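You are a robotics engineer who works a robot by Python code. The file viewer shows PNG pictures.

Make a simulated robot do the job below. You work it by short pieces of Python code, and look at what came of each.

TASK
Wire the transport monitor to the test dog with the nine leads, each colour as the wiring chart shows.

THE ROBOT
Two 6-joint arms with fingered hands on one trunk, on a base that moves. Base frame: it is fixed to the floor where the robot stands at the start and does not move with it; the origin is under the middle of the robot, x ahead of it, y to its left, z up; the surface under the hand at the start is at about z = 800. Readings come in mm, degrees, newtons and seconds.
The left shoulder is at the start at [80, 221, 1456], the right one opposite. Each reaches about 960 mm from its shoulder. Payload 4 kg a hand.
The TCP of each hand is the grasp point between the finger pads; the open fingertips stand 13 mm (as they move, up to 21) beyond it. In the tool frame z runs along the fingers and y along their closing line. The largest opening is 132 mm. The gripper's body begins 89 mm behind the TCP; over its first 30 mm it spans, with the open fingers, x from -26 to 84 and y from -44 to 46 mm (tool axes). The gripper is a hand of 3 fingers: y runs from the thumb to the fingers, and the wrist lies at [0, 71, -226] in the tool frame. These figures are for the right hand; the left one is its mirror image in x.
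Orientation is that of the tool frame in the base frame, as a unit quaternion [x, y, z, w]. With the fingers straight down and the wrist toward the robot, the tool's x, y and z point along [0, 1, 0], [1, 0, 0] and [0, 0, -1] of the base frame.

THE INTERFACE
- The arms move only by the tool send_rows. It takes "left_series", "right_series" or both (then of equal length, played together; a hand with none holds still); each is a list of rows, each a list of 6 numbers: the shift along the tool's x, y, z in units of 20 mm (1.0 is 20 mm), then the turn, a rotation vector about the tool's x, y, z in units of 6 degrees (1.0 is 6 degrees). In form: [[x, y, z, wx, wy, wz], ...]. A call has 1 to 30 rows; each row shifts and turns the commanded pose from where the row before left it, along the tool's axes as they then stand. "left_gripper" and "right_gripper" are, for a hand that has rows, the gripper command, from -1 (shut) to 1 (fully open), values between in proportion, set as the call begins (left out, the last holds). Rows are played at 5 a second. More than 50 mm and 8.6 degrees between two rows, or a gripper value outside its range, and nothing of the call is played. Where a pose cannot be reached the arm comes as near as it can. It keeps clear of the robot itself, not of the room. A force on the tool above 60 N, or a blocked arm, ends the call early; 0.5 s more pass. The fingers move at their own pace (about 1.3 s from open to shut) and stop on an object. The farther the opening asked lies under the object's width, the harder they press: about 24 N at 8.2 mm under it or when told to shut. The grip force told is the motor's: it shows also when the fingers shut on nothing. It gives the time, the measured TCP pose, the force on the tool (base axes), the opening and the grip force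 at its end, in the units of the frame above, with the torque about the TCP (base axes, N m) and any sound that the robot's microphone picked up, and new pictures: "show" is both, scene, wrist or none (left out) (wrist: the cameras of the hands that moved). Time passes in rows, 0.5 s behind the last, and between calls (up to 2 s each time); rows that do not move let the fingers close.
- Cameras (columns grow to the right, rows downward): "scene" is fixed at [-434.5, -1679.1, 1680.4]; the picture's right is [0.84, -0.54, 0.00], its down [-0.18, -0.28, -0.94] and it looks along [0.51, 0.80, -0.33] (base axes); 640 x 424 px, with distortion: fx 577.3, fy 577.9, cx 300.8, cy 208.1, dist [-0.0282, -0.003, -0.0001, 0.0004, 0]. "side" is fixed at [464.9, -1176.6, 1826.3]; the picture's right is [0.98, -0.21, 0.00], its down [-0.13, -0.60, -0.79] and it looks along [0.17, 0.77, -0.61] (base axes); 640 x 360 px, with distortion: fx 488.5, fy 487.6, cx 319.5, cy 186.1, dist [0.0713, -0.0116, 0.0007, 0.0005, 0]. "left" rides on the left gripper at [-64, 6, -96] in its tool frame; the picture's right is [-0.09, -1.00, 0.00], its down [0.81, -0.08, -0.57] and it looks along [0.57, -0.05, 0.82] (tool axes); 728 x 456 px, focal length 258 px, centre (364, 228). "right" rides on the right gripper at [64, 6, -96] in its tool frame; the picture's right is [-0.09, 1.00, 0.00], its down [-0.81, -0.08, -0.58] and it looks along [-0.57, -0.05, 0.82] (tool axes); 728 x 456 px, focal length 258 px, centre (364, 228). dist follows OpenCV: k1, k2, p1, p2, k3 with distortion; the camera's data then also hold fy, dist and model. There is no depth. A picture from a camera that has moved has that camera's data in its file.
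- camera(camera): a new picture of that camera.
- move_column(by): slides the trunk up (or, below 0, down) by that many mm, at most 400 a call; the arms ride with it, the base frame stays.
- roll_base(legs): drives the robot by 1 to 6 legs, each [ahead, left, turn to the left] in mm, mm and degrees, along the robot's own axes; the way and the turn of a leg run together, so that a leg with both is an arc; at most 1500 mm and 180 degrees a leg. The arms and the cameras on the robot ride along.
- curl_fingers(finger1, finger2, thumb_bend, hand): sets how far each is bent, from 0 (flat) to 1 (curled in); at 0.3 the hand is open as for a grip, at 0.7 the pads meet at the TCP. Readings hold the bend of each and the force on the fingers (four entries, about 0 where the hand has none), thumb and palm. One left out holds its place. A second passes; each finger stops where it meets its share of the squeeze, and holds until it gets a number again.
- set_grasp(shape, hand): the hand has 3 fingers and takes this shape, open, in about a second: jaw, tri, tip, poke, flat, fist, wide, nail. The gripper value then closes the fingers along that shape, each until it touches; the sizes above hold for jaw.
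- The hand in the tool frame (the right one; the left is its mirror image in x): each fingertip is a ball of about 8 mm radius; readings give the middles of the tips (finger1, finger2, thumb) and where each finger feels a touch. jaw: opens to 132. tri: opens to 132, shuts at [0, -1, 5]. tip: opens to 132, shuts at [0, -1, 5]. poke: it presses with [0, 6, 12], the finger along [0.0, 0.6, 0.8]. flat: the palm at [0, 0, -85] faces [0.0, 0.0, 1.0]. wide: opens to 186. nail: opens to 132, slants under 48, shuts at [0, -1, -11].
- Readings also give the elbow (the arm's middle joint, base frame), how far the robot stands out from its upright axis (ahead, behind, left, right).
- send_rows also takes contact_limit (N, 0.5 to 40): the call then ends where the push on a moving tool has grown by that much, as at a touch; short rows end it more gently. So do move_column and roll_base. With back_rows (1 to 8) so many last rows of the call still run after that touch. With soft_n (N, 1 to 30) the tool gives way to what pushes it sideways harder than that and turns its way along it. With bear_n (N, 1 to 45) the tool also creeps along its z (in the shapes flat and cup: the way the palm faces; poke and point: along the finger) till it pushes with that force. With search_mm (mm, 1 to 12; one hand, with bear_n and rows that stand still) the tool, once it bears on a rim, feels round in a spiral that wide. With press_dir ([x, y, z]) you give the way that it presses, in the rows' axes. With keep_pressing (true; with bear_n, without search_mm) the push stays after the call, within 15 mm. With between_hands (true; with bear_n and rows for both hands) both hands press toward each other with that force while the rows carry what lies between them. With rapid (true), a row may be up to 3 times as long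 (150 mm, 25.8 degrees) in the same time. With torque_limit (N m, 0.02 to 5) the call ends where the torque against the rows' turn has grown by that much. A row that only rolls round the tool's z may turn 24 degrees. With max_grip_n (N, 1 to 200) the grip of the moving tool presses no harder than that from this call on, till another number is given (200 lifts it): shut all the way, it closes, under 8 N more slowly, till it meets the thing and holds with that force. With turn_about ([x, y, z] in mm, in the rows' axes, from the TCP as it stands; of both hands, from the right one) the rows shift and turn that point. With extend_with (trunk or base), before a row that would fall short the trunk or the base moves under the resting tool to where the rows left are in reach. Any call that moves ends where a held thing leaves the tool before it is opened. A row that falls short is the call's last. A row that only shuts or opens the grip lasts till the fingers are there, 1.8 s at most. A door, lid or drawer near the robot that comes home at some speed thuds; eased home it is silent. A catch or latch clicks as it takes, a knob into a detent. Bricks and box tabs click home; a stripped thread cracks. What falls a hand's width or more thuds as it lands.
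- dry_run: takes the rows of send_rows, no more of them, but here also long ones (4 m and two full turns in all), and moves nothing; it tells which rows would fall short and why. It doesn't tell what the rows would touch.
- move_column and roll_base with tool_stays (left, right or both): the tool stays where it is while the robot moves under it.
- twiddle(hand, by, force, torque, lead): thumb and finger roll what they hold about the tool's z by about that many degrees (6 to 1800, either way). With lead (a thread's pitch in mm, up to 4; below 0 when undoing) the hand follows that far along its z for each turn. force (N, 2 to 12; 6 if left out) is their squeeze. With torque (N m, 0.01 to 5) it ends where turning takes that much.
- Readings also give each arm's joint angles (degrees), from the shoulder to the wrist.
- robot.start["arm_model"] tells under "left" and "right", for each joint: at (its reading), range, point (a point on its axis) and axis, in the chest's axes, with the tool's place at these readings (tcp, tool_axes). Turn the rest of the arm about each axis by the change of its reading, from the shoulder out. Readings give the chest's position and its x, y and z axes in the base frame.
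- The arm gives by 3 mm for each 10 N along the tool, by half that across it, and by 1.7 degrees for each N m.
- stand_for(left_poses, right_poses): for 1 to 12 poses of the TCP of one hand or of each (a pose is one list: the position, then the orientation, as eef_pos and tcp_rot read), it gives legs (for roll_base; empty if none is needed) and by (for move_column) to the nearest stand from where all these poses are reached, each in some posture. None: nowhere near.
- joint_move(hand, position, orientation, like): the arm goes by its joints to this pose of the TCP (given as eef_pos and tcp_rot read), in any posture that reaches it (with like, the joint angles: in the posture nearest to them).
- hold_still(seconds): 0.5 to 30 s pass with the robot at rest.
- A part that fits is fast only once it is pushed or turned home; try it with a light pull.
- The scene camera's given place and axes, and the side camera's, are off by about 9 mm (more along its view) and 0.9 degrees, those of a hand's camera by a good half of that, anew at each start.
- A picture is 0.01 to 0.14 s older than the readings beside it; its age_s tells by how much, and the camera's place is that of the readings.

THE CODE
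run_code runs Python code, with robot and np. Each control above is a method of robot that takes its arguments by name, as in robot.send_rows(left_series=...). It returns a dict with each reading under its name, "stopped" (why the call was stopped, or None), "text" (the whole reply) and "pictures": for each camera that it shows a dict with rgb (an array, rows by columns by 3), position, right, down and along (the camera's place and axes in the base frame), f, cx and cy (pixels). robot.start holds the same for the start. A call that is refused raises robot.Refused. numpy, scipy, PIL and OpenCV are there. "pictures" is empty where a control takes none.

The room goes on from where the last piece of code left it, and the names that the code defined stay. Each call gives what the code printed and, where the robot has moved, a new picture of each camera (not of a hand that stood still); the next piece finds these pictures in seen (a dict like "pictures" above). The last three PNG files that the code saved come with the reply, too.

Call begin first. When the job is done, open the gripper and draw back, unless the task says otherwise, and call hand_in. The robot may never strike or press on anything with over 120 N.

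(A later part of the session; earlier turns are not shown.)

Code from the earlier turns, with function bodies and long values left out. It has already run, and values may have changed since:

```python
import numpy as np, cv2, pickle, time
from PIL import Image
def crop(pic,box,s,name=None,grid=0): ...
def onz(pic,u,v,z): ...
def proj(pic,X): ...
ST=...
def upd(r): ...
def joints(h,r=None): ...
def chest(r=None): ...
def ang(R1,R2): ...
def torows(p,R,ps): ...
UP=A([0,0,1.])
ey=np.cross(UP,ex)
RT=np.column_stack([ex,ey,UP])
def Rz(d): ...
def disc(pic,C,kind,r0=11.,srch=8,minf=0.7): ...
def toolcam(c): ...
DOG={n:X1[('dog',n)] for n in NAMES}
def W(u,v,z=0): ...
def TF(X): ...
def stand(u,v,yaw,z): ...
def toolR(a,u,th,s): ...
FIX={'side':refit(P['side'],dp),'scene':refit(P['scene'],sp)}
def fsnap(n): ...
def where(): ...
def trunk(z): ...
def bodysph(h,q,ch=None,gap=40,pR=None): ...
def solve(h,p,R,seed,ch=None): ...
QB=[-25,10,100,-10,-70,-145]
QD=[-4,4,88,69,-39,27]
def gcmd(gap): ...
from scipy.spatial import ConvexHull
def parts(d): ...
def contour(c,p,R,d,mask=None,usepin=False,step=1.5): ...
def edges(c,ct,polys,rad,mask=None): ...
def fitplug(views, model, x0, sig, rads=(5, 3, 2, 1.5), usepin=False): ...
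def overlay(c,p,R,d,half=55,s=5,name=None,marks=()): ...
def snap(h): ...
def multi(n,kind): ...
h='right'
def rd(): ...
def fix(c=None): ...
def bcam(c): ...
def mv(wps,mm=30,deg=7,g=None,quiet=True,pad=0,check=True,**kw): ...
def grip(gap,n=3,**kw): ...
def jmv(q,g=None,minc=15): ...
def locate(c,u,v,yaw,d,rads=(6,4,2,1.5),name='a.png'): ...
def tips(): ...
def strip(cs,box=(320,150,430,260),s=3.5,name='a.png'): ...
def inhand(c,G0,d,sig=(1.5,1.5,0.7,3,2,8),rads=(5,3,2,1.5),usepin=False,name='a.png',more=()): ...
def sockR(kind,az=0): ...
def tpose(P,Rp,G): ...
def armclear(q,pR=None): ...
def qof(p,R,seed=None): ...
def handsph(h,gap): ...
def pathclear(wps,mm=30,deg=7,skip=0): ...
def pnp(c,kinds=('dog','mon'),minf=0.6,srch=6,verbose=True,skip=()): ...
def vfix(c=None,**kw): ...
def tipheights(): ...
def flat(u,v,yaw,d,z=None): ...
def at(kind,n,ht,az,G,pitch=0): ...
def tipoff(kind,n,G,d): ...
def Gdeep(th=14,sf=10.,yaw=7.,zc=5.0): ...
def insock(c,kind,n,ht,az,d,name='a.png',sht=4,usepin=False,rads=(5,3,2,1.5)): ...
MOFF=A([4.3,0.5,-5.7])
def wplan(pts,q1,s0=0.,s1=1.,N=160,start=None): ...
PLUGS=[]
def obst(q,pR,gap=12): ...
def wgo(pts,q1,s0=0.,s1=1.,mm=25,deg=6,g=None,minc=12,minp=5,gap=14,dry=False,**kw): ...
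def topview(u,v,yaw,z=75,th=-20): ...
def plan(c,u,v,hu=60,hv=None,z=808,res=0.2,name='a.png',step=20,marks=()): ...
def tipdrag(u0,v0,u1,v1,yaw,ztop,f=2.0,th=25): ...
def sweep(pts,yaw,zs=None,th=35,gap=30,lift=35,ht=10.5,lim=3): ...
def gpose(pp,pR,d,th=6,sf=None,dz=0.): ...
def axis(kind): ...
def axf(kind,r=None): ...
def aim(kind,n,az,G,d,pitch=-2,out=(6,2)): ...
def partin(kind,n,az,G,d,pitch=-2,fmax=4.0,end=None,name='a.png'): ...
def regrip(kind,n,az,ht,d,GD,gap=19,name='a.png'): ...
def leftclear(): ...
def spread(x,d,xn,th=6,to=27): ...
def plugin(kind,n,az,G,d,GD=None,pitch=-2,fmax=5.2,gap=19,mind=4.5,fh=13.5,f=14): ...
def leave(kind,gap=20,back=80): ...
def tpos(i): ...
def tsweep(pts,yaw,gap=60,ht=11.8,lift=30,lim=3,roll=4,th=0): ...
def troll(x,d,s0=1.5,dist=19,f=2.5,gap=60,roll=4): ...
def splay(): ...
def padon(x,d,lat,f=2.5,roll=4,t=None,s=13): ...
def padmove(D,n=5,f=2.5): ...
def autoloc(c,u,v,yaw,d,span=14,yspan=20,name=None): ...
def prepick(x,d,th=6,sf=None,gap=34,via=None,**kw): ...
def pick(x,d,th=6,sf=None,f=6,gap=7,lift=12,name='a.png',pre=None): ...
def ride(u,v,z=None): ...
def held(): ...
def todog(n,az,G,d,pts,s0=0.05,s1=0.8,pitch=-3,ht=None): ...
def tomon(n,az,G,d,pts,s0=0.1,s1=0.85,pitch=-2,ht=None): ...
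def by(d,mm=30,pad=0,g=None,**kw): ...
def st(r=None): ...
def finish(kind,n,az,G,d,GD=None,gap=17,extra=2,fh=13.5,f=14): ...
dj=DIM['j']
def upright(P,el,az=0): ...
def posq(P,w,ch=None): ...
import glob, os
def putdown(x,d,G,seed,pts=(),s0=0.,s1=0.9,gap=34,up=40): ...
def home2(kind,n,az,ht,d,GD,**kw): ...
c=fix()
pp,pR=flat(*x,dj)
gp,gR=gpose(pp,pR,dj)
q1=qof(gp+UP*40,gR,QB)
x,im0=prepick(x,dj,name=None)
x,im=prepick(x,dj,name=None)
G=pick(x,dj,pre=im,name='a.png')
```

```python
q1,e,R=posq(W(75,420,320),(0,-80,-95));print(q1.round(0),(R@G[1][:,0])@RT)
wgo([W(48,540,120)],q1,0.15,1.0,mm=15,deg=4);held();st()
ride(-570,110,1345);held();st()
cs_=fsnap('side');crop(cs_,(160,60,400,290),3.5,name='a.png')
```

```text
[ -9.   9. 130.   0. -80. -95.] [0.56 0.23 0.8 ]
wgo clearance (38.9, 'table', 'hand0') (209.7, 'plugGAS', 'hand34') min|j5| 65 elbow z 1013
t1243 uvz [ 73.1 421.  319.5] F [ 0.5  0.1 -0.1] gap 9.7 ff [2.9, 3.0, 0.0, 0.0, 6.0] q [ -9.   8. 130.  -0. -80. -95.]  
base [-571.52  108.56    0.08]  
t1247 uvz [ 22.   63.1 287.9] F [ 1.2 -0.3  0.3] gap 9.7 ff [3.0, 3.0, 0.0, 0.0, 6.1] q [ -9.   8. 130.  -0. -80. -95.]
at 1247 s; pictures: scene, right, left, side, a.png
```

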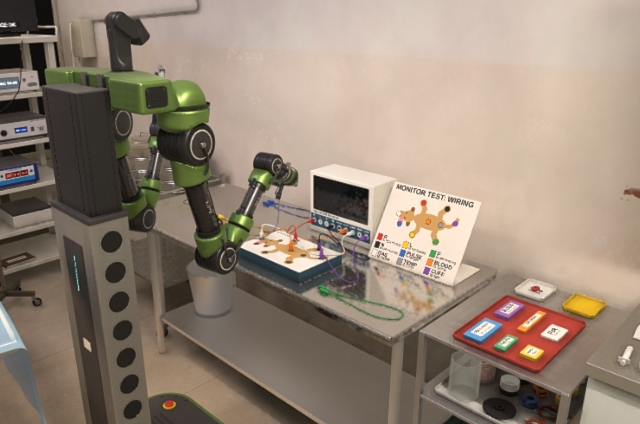

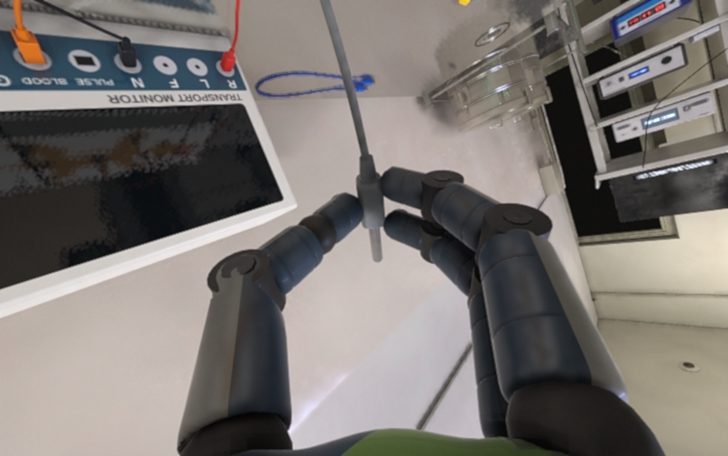

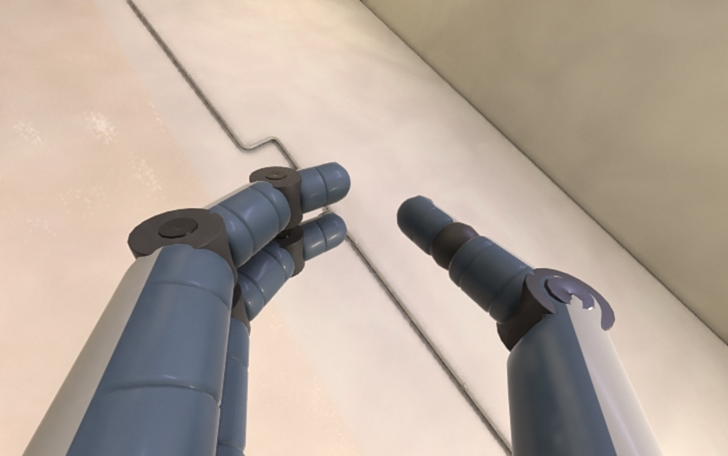

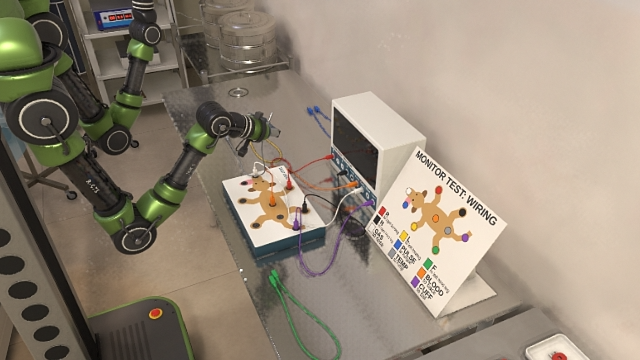

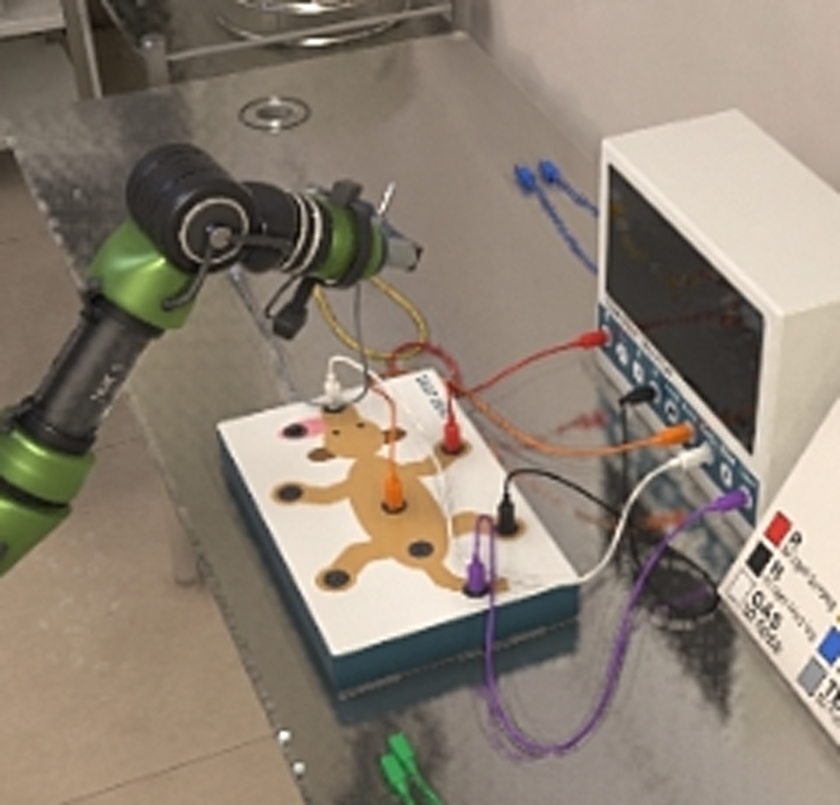

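```python
az=10
G=todog('TEMP',az,G,dj,[W(15,-20,240)],0.0,0.6,-3)
cs_=fsnap('side');crop(cs_,(180,100,380,280),4,name='b.png');tips()
```

```text
at depth [ 12. -15. 100.  85. -59.   4.] {'tips': (1, 'dog'), 'fing': (2, 'dog'), 'body': (12, 'dog'), 'wrist': (44, 'dog'), 'fore': (66, 'table'), 'elbow': (248, 'table'), 'upper': (360, 'table')} (31.7, 'plugBLOOD', 'hand23')
wgo clearance (73.1, 'dog', 'hand10') (28.9, 'plugBLOOD', 'hand23') min|j5| 60 elbow z 971
t1259 uvz [ -2.7 -64.2 113.9] F [ 0.4  0.  -0.4] gap 9.7 ff [3.1, 2.9, 0.0, 0.0, 6.1] q [ 12. -16. 108.  80. -60.  13.]  
pnp ['dL', 'dPULSE', 'dGAS', 'dTEMP', 'mR', 'mL', 'mF', 'mN', 'mBLOOD', 'mGAS', 'mTEMP', 'mCUFF'] shift [ 0.5  0.6 -0.3] [0.19 0.15 0.03] maxres 0.18
in hand dx [-0.52 -1.03 -0.08 -1.17 -1.83  2.17] fit 0.47 front [-12.69  -0.37  10.6 ] axis [-1.    0.03  0.07]
   tips [[12.5, 12.0, 4.2], [-12.0, 11.3, 5.1], [0.1, -12.3, 3.9]] touch [[10.5, 5.9, 5.2], [-12.5, 6.3, 5.2], [-0.3, -6.8, 3.0]] gf 6.0
at 1259 s; pictures: scene, right, side, a.png, b.png
```

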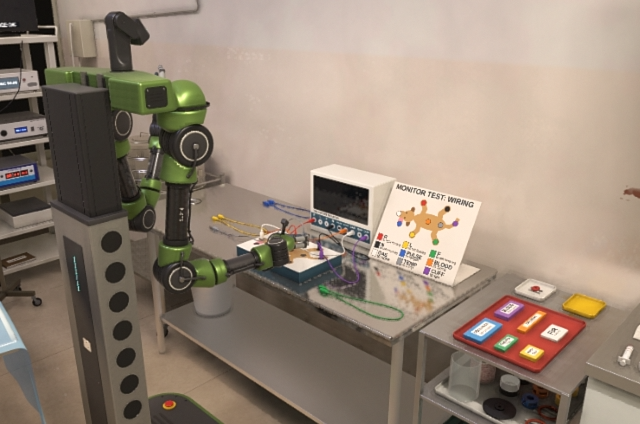

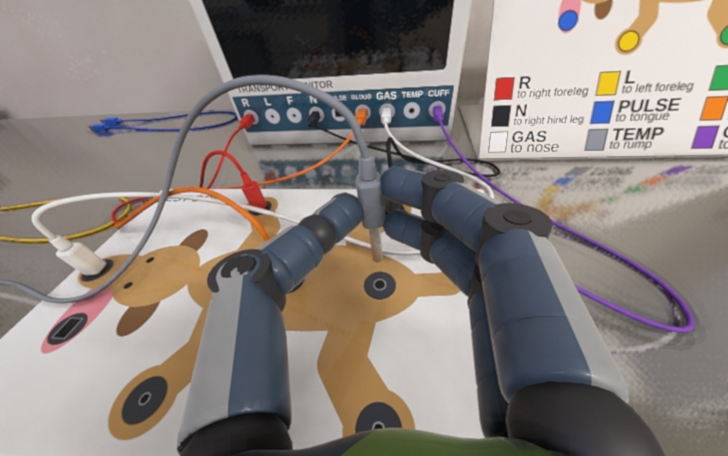

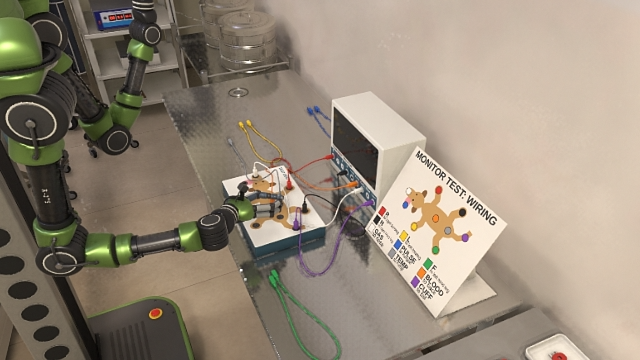

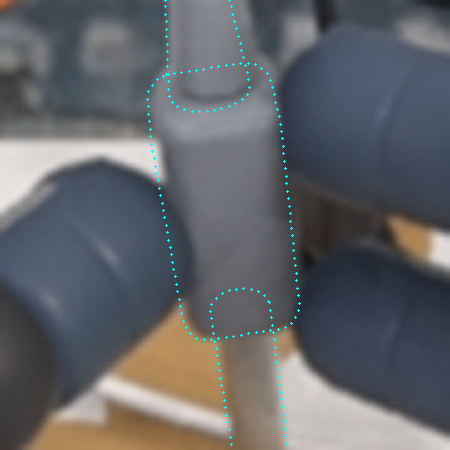

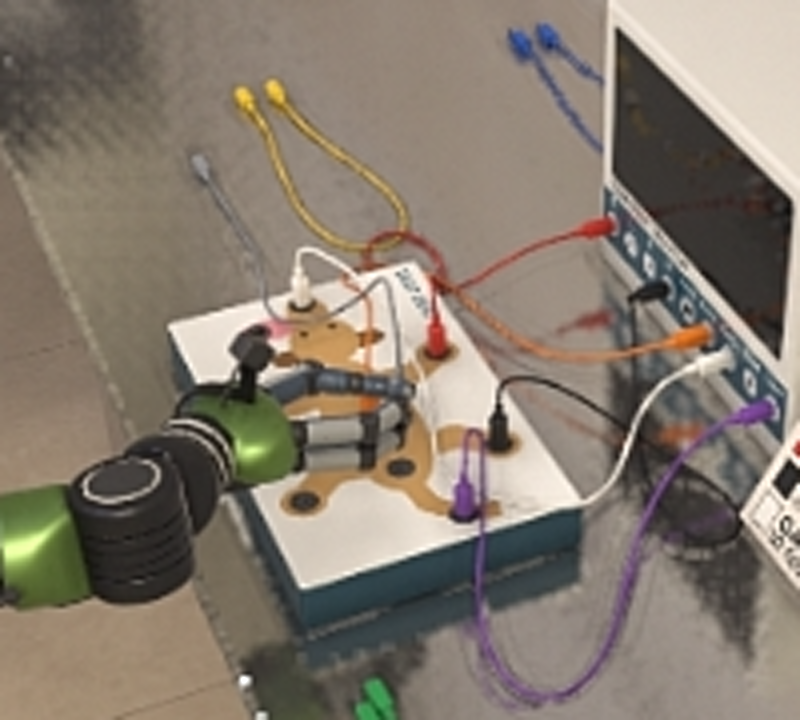

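```python
mv(at('dog','TEMP',dj['pl']+12,az,G,-2),mm=8,pad=3);c1=vfix(verbose=False)
G,im1=inhand(c1,G,dj,sig=(1,1.5,0.5,3,1.5,3),usepin=True,name=None,rads=(3,2,1.5))
c=aim('dog','TEMP',az,G,dj,-2)
p,R=ST.B
def ov(c,G,d,box=(335,150,415,285),s=5):
    im=crop(c,box,s);tc=toolcam(c)
    for Q in parts(d):
        u=proj(tc,Q@G[1].T+G[0]);u=u[ConvexHull(u).vertices]
        seg=np.roll(u,-1,0)-u;ln=np.linalg.norm(seg,axis=1);cs=np.r_[0,np.cumsum(ln)]
        for t in np.arange(0.01,cs[-1],2.5):
            i=np.searchsorted(cs,t)-1;q=(u[i]+seg[i]*(t-cs[i])/ln[i]-box[:2]+.5)*s;cv2.circle(im,(int(q[0]),int(q[1])),1,(0,255,255),-1)
    return im
Image.fromarray(np.hstack([ov(c1,G,dj),ov(c,G,dj)])).save('a.png');os.remove('b.png')
```

```text
in hand dx [-0.15  0.54  0.13 -0.37 -0.13 -0.98] fit 0.49 front [-12.54  -0.12  10.43] axis [-1.    0.01  0.07]
tip [ 0.3 -0.4  2. ]
at 1262 s; pictures: scene, right, side, a.png
```

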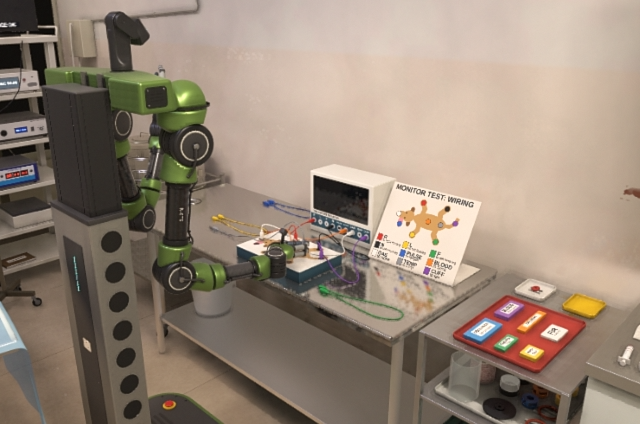

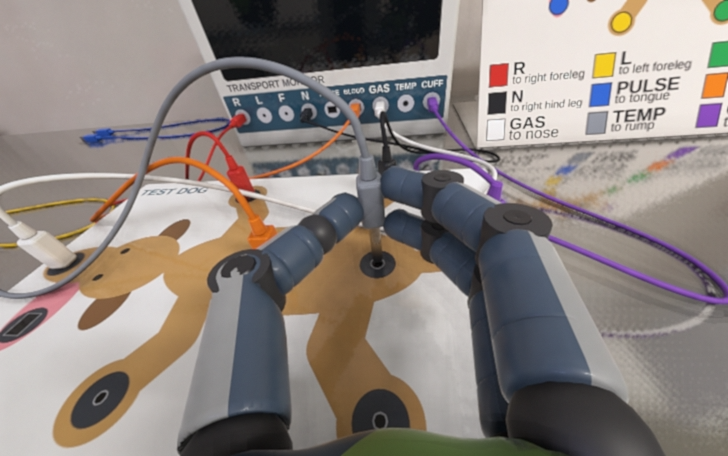

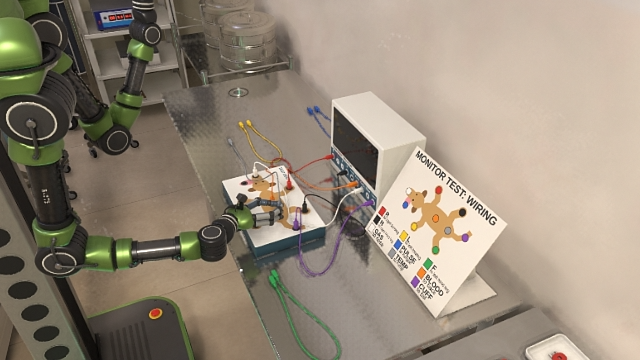

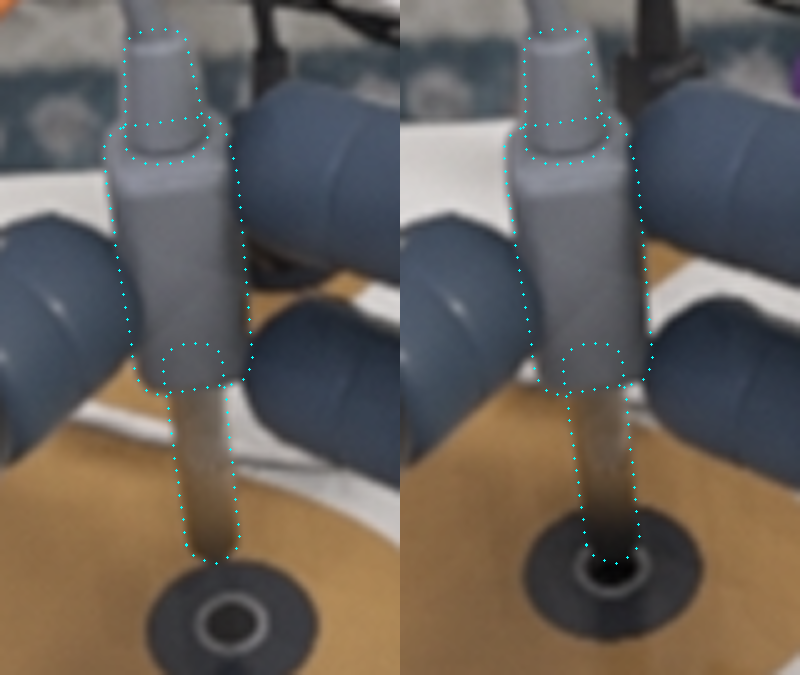

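```python
res=plugin('dog','TEMP',az,G,dj,pitch=-2,fmax=4.2);print(res)
```

```text
tip [-0.   0.2  2.3]
in hand dx [-0.55  0.06  0.17  0.79 -1.05  0.61] fit 0.51 front [-12.02   0.15   9.91] axis [-1.    0.03  0.05]
forces [-0.2, -0.1, -0.3, -0.2, 1.7, 4.6] tip [ -0.8  -0.7 -11.2] 
t1270 uvz [ -3.4 -65.7  74.4] F [-1.2 -0.5  4.6] gap 9.7 ff [3.0, 3.2, 0.0, 0.0, 6.2] q [ 11. -15.  99.  90. -57.  -1.]  
in socket: stands out 20.3 roll,pitch,yaw [ 2.73  1.3  -0.02] fit 0.32
t1277 uvz [ -0.2 -64.9  85.3] F [-0.1  0.2 -0.2] gap 8.1 ff [5.8, 6.4, 0.0, 0.0, 13.1] q [ 13. -14. 106.  72. -66.  13.]  
forces [2.4, 2.9, 2.4, 4.2, 6.2, 8.4, 10.8, 8.9, 8.4, 8.5, '8.3*', 8.2, 9.5, 12.7] heard: snap
t1290 uvz [  0.3 -64.7  67.2] F [-1.6  1.6 12.7] gap 8.2 ff [6.7, 7.0, 0.0, 0.0, 15.8] q [ 13. -13. 102.  74. -65.   9.]  
in socket: stands out 0.7 roll,pitch,yaw [-3.58 -0.64 -0.62] fit 0.49
t1293 uvz [ -0.  -64.1  68.1] F [-1.3  0.2  0.3] gap 8.2 ff [5.9, 7.4, 0.1, 0.0, 14.2] q [ 13. -13. 103.  73. -65.  10.]  
('heard: snap', array([ 0.66, -3.58, -0.64, -0.62,  0.  ,  0.04]))
at 1293 s; pictures: scene, right, side, a.png
```

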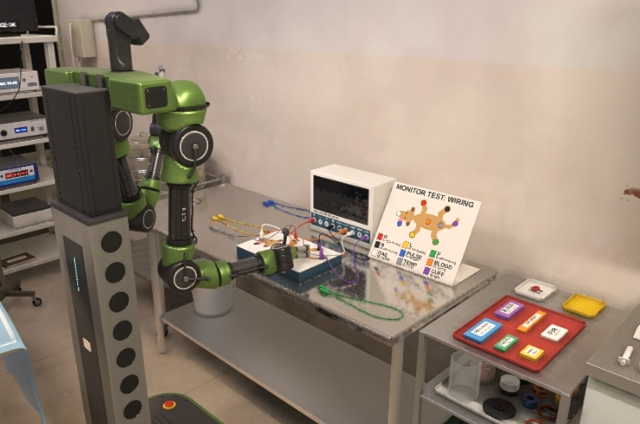

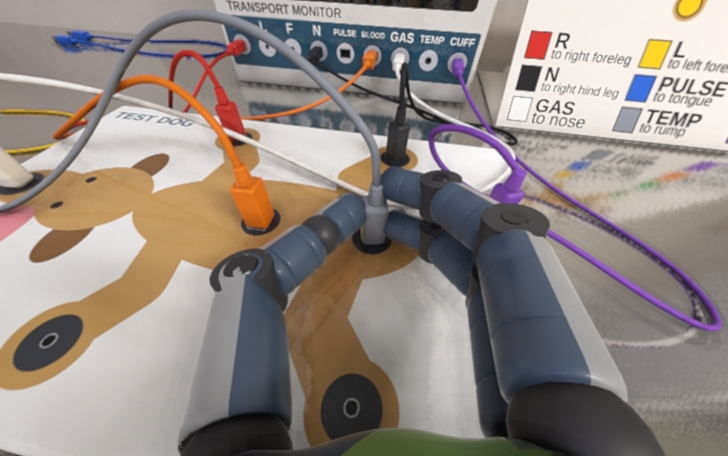

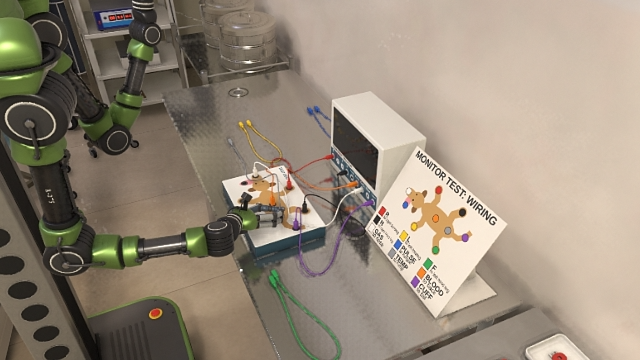

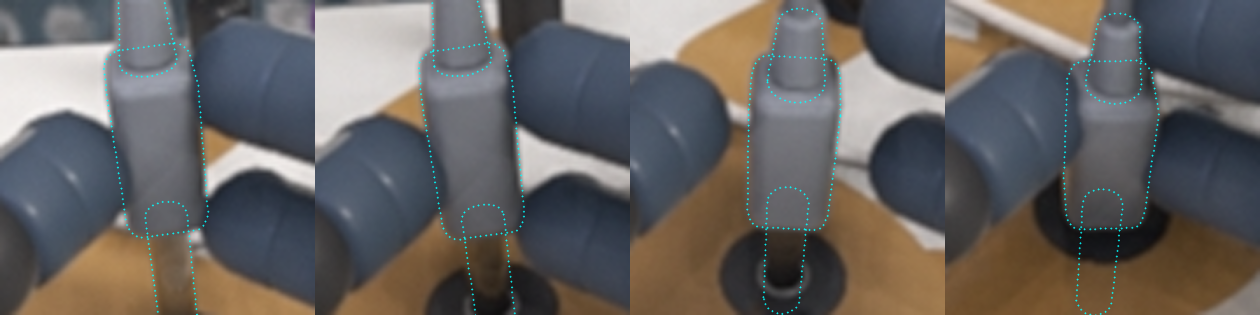

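```python
def leaved(back=70,up=110,gap=20):
    grip(gap,5,max_grip_n=200);p,R=ST.B
    mv([(p-R[:,2]*back,R),(p-R[:,2]*(back+10)+UP*up,R)],mm=15,pad=1);st()
leaved(up=100);PLUGS.append('TEMP')
a=TF(onz(FIX['side'],229,139,804));b=TF(onz(FIX['side'],233,145,804));print(a,b)
q1=posq(W(-10,110,290),(-15,-85,-135))[0];print(q1.round(0))
wgo([ST.B[0]+UP*90],q1,0.2,1.0,g=gcmd(34),gap=34);st()
ride(-530,380,1380)
q1=qof(*topview(a[0],a[1]-40,0,80,-10),QB);print(q1.round(0));wgo([],q1,gap=34)
c=fix();plan(c,a[0],a[1]-20,70,name='a.png')
```

```text
t1296 uvz [-66.6 -76.2  91.4] F [0.1 0.2 1.5] gap 20.7 ff [0.1, 0.0, 0.0, 0.0, 0.0] q [ 19. -23. 114.  74. -72.  10.]  
[  5.62 479.94   4.  ] [  7.09 433.01   4.  ]
[ -24.   15.  131.  -15.  -85. -135.]
wgo clearance (133.6, 'dog', 'wrist37') (81.4, 'plugTEMP', 'hand10') min|j5| 72 elbow z 970
(belief reset)
t1300 uvz [  3.8 -90.1  98.6] F [ 5.4 -3.  12.4] gap 30.0 ff [0.0, 0.0, 0.0, 0.0, 16.3] q [ 24.  -3.  96.  60. -87. -46.] STOP:stopped in row 15 (right hand): the force on the tool passed its limit at 62 N (the readings are from after th 
t1300 uvz [  3.8 -90.1  98.6] F [ 5.4 -3.  12.4] gap 30.0 ff [0.0, 0.0, 0.0, 0.0, 16.3] q [ 24.  -3.  96.  60. -87. -46.] STOP:stopped in row 15 (right hand): the force on the tool passed its limit at 62 N (the readings are from after th 
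base [-530.78  379.54   -0.12]  
[ -40.   20.   87.  -31.  -81. -146.]
wgo clearance (27.0, 'dog', 'hand26') (-22.3, 'plugGAS', 'hand30') min|j5| 81 elbow z 1005
Traceback (most recent call last):
  File "code147", line 9, in <module>
    q1=qof(*topview(a[0],a[1]-40,0,80,-10),QB);print(q1.round(0));wgo([],q1,gap=34)
                                                                  ~~~^^^^^^^^^^^^^^
RuntimeError: too near
at 1304 s; hardest force stop 62 N; pictures: scene, right, left, side
```

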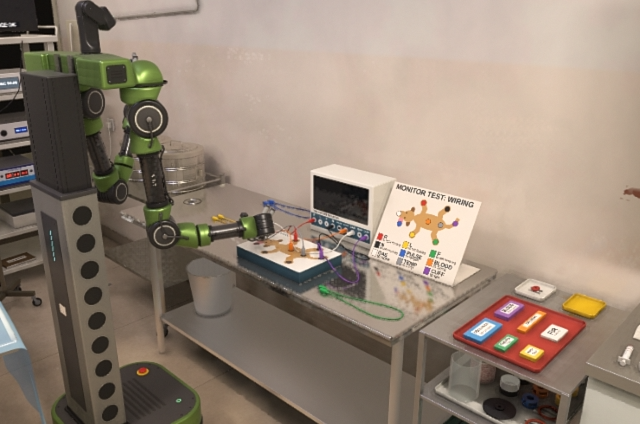

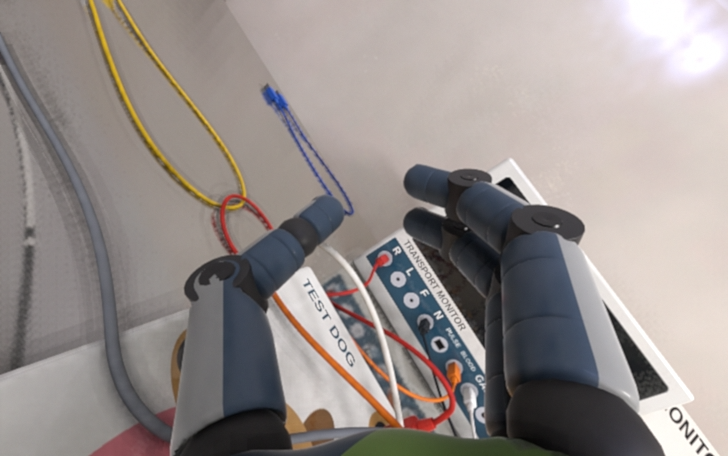

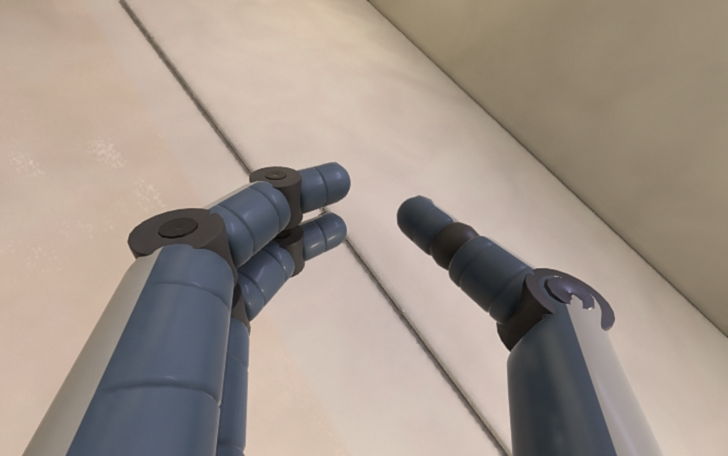

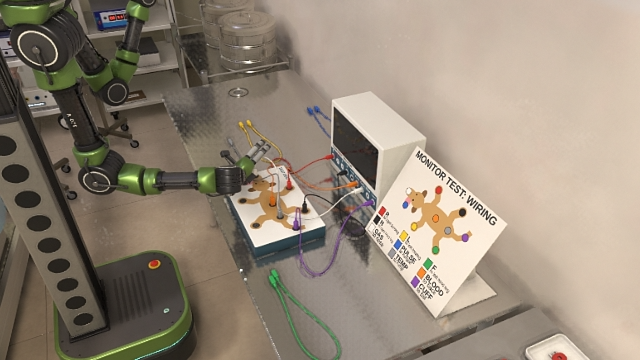

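```python
for hh,t in ST.log[-3:]:print(t[:900]);print('-----')
st();print(chest()[0],where())
cs_=fsnap('side');crop(cs_,(180,110,400,270),4.5,name='a.png');sc=fsnap('scene');crop(sc,(200,190,380,300),5,name='b.png')
```

```text
clock: 1296.3
left_eef_pos: [314.5, 518.1, 1462.0]
left_tcp_rot: [-0.396, 0.093, -0.079, 0.91]
left_wrist_force: [0.0, 0.3, -1.2]
left_ft_torque: [-0.03, -0.01, 0.03]
left_finger_gap: 20.2
left_grasp_force: 0.1
left_shape: jaw
left_bend: [0.64, 0.64, 0.64]
left_finger forces: [0.0, 0.0, 0.0, 0.0, 0.0, 0.0]
left_fingertips: [[-11.4, 18.3, 4.8], [12.2, 18.1, 4.8], [-0.2, -19.3, 4.6]]
left_joint angles: [24.9, 9.9, 0.0, 140.0, 1.1, 20.4, 138.8]
left_elbow: [102.0, 280.5, 984.5]
right_eef_pos: [524.0, -90.0, 893.4]
right_tcp_rot: [0.76, 0.203, 0.612, -0.083]
right_wrist_force: [0.1, 0.2, 1.5]
right_ft_torque: [0.04, 0.02, -0.02]
right_finger_gap: 20.7
right_grasp_force: 0.0
right_shape: jaw
right_bend: [0.64, 0.64, 0.64]
right_finger forces: [0.1, 0.0, 0.0, 0.0, 0.0, 0.0]
right_fingertips: [[12.1, 18.0, 5.1], [-12.3, 17.7, 4.5], [0.4, -18.9, 3.9]]
right_joint angles: [19.2, -22.9, 0.0, 114.2
-----
clock: 1296.9
left_eef_pos: [313.6, 517.7, 1462.0]
left_tcp_rot: [-0.396, 0.092, -0.079, 0.91]
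left_wrist_force: [0.5, 0.7, -0.1]
left_ft_torque: [0.02, 0.0, 0.04]
left_finger_gap: 20.2
left_grasp_force: 0.1
left_shape: jaw
left_bend: [0.64, 0.64, 0.64]
left_finger forces: [0.1, 0.1, 0.0, 0.0, 0.0, 0.0]
left_fingertips: [[-11.4, 18.3, 4.8], [12.2, 18.1, 4.8], [-0.2, -19.3, 4.6]]
left_joint angles: [25.0, 9.8, 0.0, 140.0, 1.1, 20.4, 138.8]
left_elbow: [102.0, 280.5, 984.5]
right_eef_pos: [523.3, -89.8, 895.5]
right_tcp_rot: [0.76, 0.203, 0.612, -0.083]
right_wrist_force: [-0.4, 0.1, 0.1]
right_ft_torque: [0.0, -0.03, 0.0]
right_finger_gap: 33.5
right_grasp_force: 0.1
right_shape: jaw
right_bend: [0.6, 0.6, 0.6]
right_finger forces: [0.1, 0.1, 0.0, 0.0, 0.1, 0.0]
right_fingertips: [[11.4, 23.8, 5.3], [-13.3, 24.7, 5.6], [0.7, -26.3, 4.0]]
right_joint angles: [19.2, -23.0, 0.0, 114.5, 73.6,
-----
clock: 1300.5
left_eef_pos: [315.3, 517.3, 1461.0]
left_tcp_rot: [-0.396, 0.092, -0.08, 0.91]
left_wrist_force: [-1.0, 0.2, 1.3]
left_ft_torque: [0.03, -0.01, 0.04]
left_finger_gap: 20.2
left_grasp_force: 0.1
left_shape: jaw
left_bend: [0.64, 0.64, 0.64]
left_finger forces: [0.1, 0.0, 0.0, 0.0, 0.0, 0.0]
left_fingertips: [[-11.4, 18.3, 4.8], [12.2, 18.1, 4.8], [-0.2, -19.3, 4.6]]
left_joint angles: [25.0, 9.8, 0.0, 140.0, 1.1, 20.5, 138.9]
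left_elbow: [102.1, 277.0, 982.2]
right_eef_pos: [595.7, -88.1, 900.6]
right_tcp_rot: [0.413, 0.547, 0.727, 0.046]
right_wrist_force: [5.9, -1.7, 12.4]
right_ft_torque: [-0.03, 0.28, -0.08]
right_finger_gap: 30.0
right_grasp_force: 0.0
right_shape: jaw
right_bend: [0.61, 0.61, 0.61]
right_finger forces: [0.0, 0.0, 0.0, 0.0, 16.3, 0.0]
right_fingertips: [[12.9, 22.4, 5.1], [-12.2, 21.8, 5.1], [-0.2, -22.2, 2.7]]
right_touch: [-, -, [-6.2, -58.9, -45.0]]
-----
t1304 uvz [ 41.7 175.9 131.8] F [-1.3 -1.8  3.7] gap 29.6 ff [0.0, 0.0, 0.0, 0.1, 1.1] q [ 24.  -3.  95.  61. -86. -49.]  
[ -24.5  253.8 1381.5] (np.float64(-530.778317531955), np.float64(379.5360689551745), np.float64(-0.1153369888947644))
at 1304 s; pictures: a.png, b.png
```

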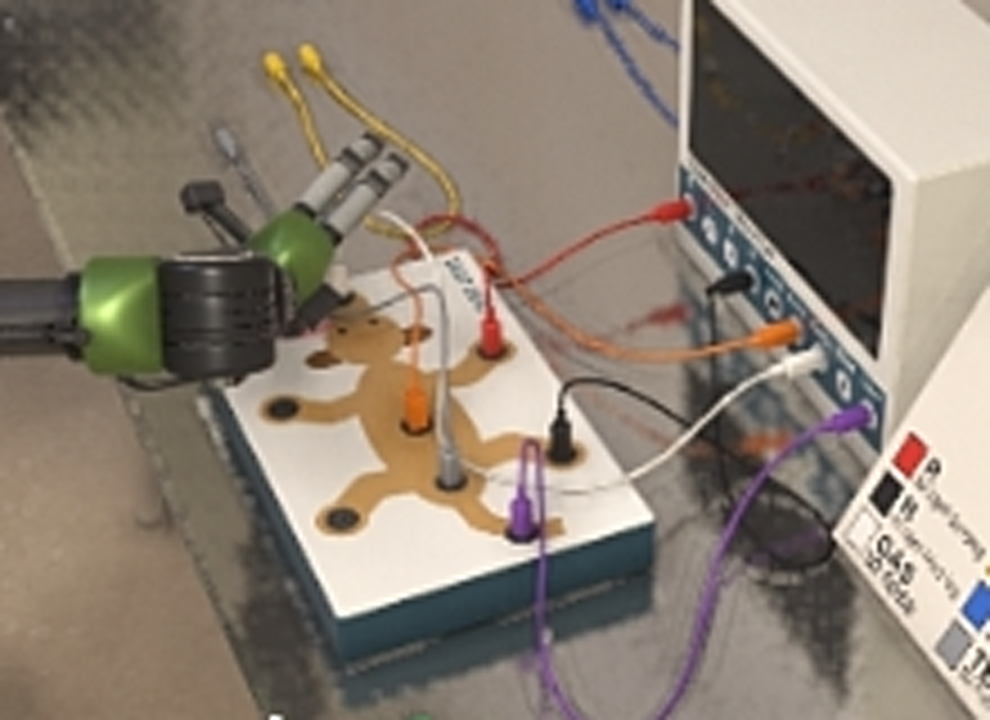

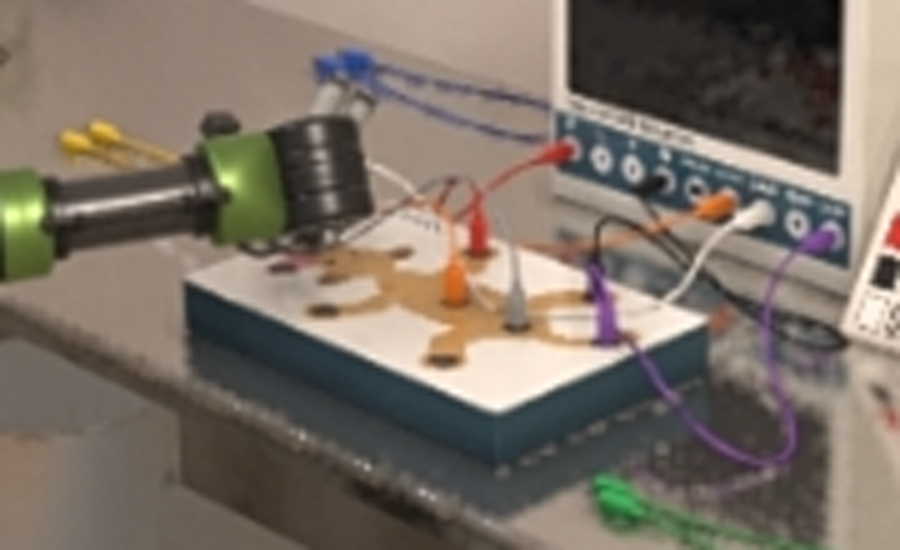

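```python
for hh,t in ST.log[-4:]:
    L=t.split('\n');print([l for l in L if not l.startswith(('left_','right_'))]);print('-----')
print(ST.r['text'][-900:]);print(ST.r.get('right_touch'),ST.r['right_ft_torque'])
X,nm=bodysph(h,joints(h),None,30,rd())
for i in np.argsort(X[:,2]-X[:,3])[:8]:print(i,nm[i],TF(X[i,:3]).round(0),X[i,3])
```

```text
['clock: 1294.6', "right joints allow a turn about the tool's z of: [90.0, -240.0]", 'trunk travel left (down, up): [-598.0, 242.0]', 'robot x, y, heading: [-9.3, -20.2, 12.8]', 'stands out: [592.0, 290.0, 484.0, 348.0]', 'chest position: [-5.4, -13.0, 1346.2]', 'chest axes: [[0.9757, 0.219, -0.0015], [-0.219, 0.9757, -0.0003], [0.0014, 0.0006, 1.0]]']
-----
['clock: 1296.3', "right hand out of reach, approached as far as the arm can: row 6 (row 6: the arm would meet the robot's body; short by 8.0 mm and 0.0 degrees)", "right joints allow a turn about the tool's z of: [0.0, -240.0]", 'trunk travel left (down, up): [-598.0, 242.0]', 'robot x, y, heading: [-9.3, -20.2, 12.8]', 'stands out: [525.0, 290.0, 484.0, 360.0]', 'chest position: [-5.6, -13.0, 1346.2]', 'chest axes: [[0.9757, 0.219, -0.0014], [-0.219, 0.9757, -0.0003], [0.0013, 0.0006, 1.0]]']
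-----
['clock: 1296.9', "right hand out of reach, approached as far as the arm can: row 1 (row 1: the arm would meet the robot's body; short by 39.0 mm and 1.0 degrees)", "right joints allow a turn about the tool's z of: [0.0, 0.0]", 'trunk travel left (down, up): [-598.0, 242.0]', 'robot x, y, heading: [-9.3, -20.2, 12.8]', 'stands out: [526.0, 290.0, 484.0, 360.0]', 'chest position: [-5.8, -13.0, 1346.2]', 'chest axes: [[0.9757, 0.219, -0.0013], [-0.219, 0.9757, -0.0004], [0.0012, 0.0006, 1.0]]']
-----
['clock: 1300.5', "right joints allow a turn about the tool's z of: [240.0, -90.0]", 'trunk travel left (down, up): [-600.0, 240.0]', 'robot x, y, heading: [-7.4, -16.1, 12.6]', 'stands out: [601.0, 290.0, 484.0, 434.0]', 'chest position: [-3.3, -14.6, 1345.7]', 'chest axes: [[0.9758, 0.2184, -0.0014], [-0.2184, 0.9758, 0.0003], [0.0015, 0.0, 1.0]]', 'stops so far: 1, the hardest at 62 N', 'stopped in row 15 (right hand): the force on the tool passed its limit at 62 N (the readings are from after the stop); the commanded pose is now the measured one']
-----
ft_joint angles: [25.0, 9.7, 0.0, 140.1, 1.1, 20.6, 138.9]
left_elbow: [85.7, 548.4, 1018.9]
right_eef_pos: [574.2, 179.8, 933.8]
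right_tcp_rot: [0.4, 0.549, 0.732, 0.05]
right_wrist_force: [-0.9, -2.0, 3.7]
right_ft_torque: [-0.1, 0.15, 0.07]
right_finger_gap: 29.6
right_grasp_force: 0.0
right_shape: jaw
right_bend: [0.61, 0.61, 0.61]
right_finger forces: [0.0, 0.0, 0.0, 0.1, 1.1, 0.0]
right_fingertips: [[12.9, 22.4, 5.1], [-12.2, 21.8, 5.1], [-0.1, -22.9, 4.7]]
right_touch: [-, -, [-9.0, -49.7, -35.7]]
right_joint angles: [24.2, -3.1, 0.0, 94.6, 60.9, -86.0, -48.7]
right_elbow: [116.7, 51.1, 1003.9]
trunk travel left (down, up): [-634.0, 206.0]
robot x, y, heading: [-29.3, 253.4, 12.6]
stands out: [599.0, 290.0, 484.0, 434.0]
chest position: [-24.5, 253.8, 1381.5]
chest axes: [[0.9764, 0.2159, -0.0013], [-0.2159, 0.9764, 0.0], [0.0012, 0.0003, 1.0]]
stops so far: 1, the hardest at 62 N
[None, None, [-9.0, -49.7, -35.7]] [-0.1, 0.15, 0.07]
26 hand [ -5. 171.  90.] 13.0
30 hand [-55. 116. 106.] 28.0
27 hand [-14. 161.  93.] 13.5
28 hand [-23. 152.  95.] 14.0
29 hand [-32. 142.  97.] 14.5
25 hand [  5. 175.  95.] 12.0
24 hand [ 14. 179.  99.] 11.0
23 hand [ 23. 184. 103.] 10.0
at 1304 s; pictures: none, as the robot has not moved
```

```python
src='''
def send(h,rows,g=None,**kw):
    a={h+'_series':rows}
    if g is not None:a[h+'_gripper']=float(g)
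    a.update(kw)
    r=upd(robot.send_rows(**a));ST.log.append((h,r['text']))
    bad=[l for l in r['text'].split('\\n') if 'out of reach' in l or 'short by' in l or 'passed its limit' in l or 'blocked' in l]
    if bad:
        ST.B=rd();ST.off=np.zeros(3);st();raise RuntimeError('HALT: '+bad[0][:250])
    return r
def sane():
    p,R=ST.B
    if np.linalg.norm(p-rd()[0])>7 or ang(R,rd()[1])>2.5:
        d=np.linalg.norm(p-rd()[0]);ST.B=rd();ST.off=np.zeros(3);raise RuntimeError('belief was off by %.0f mm'%d)
if '_wgo' not in globals():_wgo=wgo
def wgo(pts,q1,*a,**kw):
    sane();r=_wgo(pts,q1,*a,**kw)
    if not kw.get('dry'):
        if r['stopped']:raise RuntimeError('stopped')
        sane()
    return r
def drytest(ps):
    """let the robot check poses (belief frame) in one dry run"""
    ps=ps[::max(1,int(np.ceil(len(ps)/29)))]+[ps[-1]]
    t=robot.dry_run(right_series=torows(*ST.B,ps[:30]))['text'];return t
if '_ride' not in globals():_ride=ride
def ride(u,v,z=None,minz=150):
    X,nm=bodysph(h,joints(h),None,30,rd());zl=(X[:,2]-X[:,3]).min()-800+(0 if z is None else z-chest()[0][2])
    zh=(X[:38,2]-X[:38,3]).min()-800+(0 if z is None else max(z-chest()[0][2],0))
    if zh<minz:raise RuntimeError('hand too low to ride %.0f'%zh)
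    _ride(u,v,z)
'''
open('h31.py','w').write(src);exec(src)
r=upd(robot.move_column(by=40,contact_limit=5));print(r['stopped']);st()
r=upd(robot.move_column(by=110,contact_limit=3));print(r['stopped']);st();ST.B=rd();ST.off=np.zeros(3)
cs_=fsnap('side');crop(cs_,(180,110,400,270),4.5,name='a.png');sc=fsnap('scene');crop(sc,(200,190,380,300),5,name='b.png')
```

```text
None
t1308 uvz [ 40.3 176.8 170.7] F [-0.1 -0.1 -0.1] gap 28.6 ff [0.0, 0.0, 0.0, 0.1, 0.0] q [ 24.  -3.  95.  61. -86. -49.]  
None
t1316 uvz [ 40.9 177.5 281.1] F [ 0.4 -0.7  0.7] gap 28.6 ff [0.1, 0.0, 0.0, 0.0, 0.1] q [ 24.  -3.  95.  61. -86. -48.]
at 1316 s; pictures: scene, right, left, side, a.png, b.png
```

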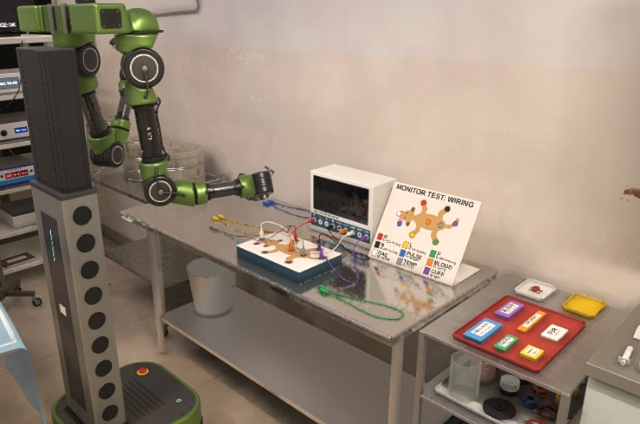

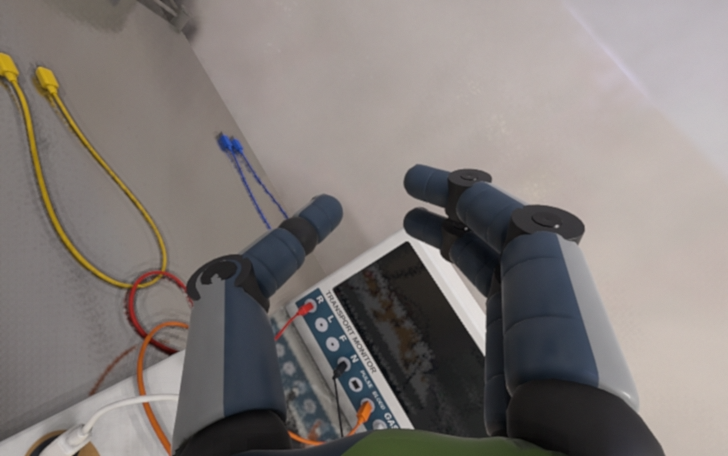

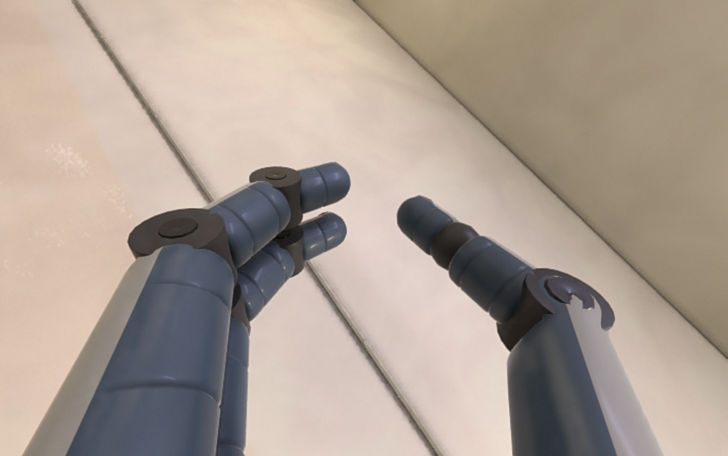

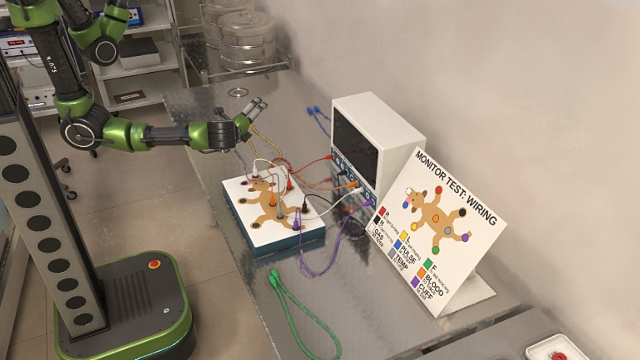

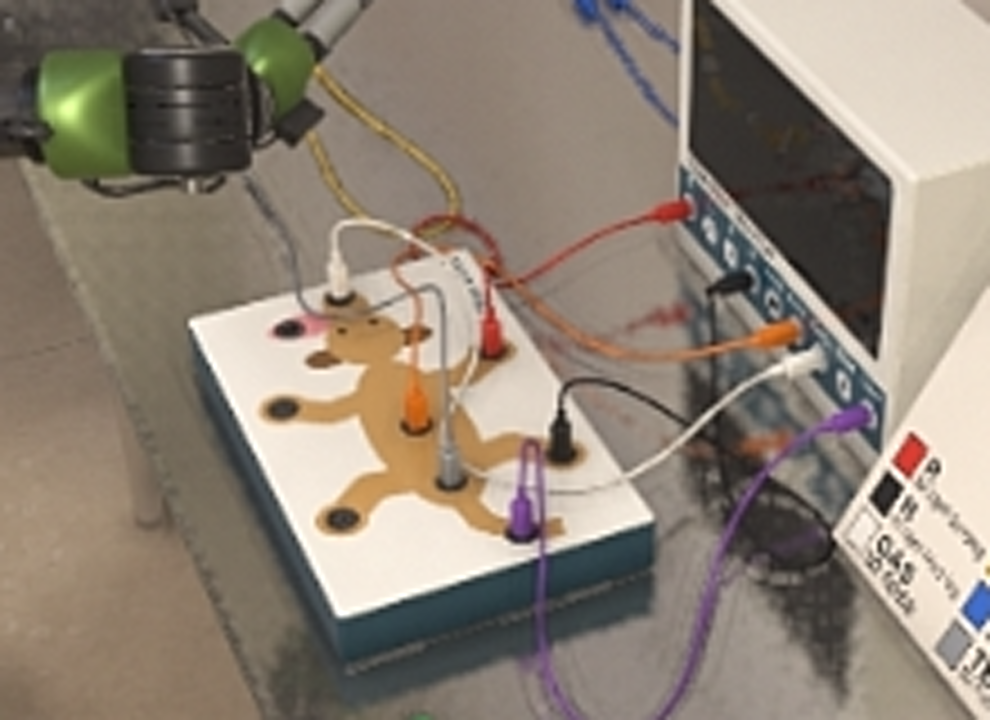

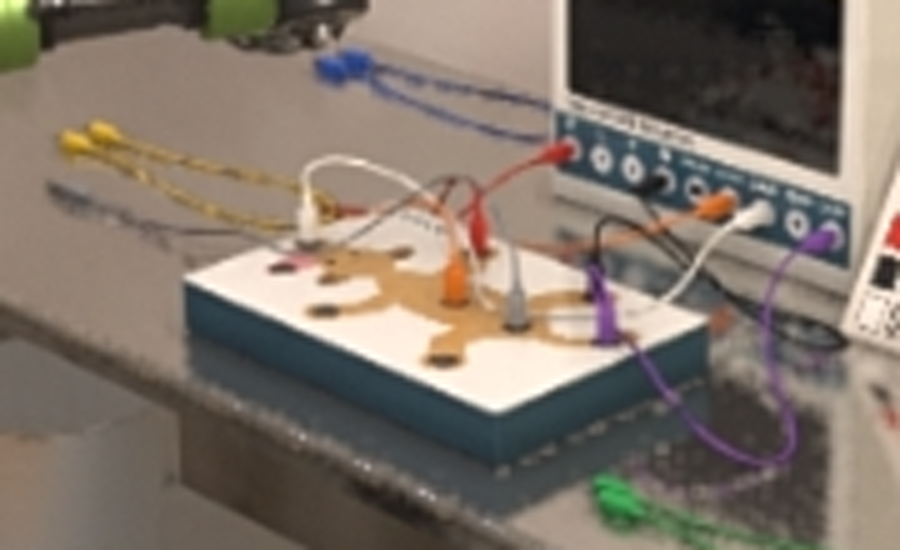

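```python
q1,e,R=posq(W(-10,230,400),(-25,-85,-100));print(q1.round(0));wgo([],q1,g=gcmd(60),gap=60);st()
ride(-530,300,1420)
p,R=W(-75,60,190),Rz(-90)@toolR(ey,UP,0,-1);q1=qof(p,R,[10,10,110,-35,-95,-100]);print(q1.round(0));wgo([],q1,gap=60)
c=fix();k=pnp(c);kd=pnp(c,kinds=('dog',));km=pnp(c,kinds=('mon',))
for n in('L','F','PULSE'):
    o=disc(km,DOG[n],'dog',r0=10.85,srch=8,minf=0.5)
    if o:print(n,((o['X']-DOG[n])@RT).round(1))
os.remove('a.png');os.remove('b.png')
```

```text
[ -11.   -5.  140.  -25.  -85. -100.]
wgo clearance (187.6, 'dog', 'hand26') (84.0, 'plugGAS', 'hand26') min|j5| 85 elbow z 1152
t1321 uvz [ -9.5 231.  398.4] F [-0.   0.1 -0.2] gap 58.1 ff [0.1, 0.0, 0.0, 0.1, 0.0] q [ -11.   -5.  140.  -24.  -84. -100.]  
base [-528.61  296.93   -0.12]  
Traceback (most recent call last):
  File "code151", line 3, in <module>
    p,R=W(-75,60,190),Rz(-90)@toolR(ey,UP,0,-1);q1=qof(p,R,[10,10,110,-35,-95,-100]);print(q1.round(0));wgo([],q1,gap=60)
                                                   ~~~^^^^^^^^^^^^^^^^^^^^^^^^^^^^^^
RuntimeError: no ik [  -8.62    5.83  120.1   -48.42 -115.   -109.8 ] 35.4
at 1325 s; pictures: scene, right, left, side
```

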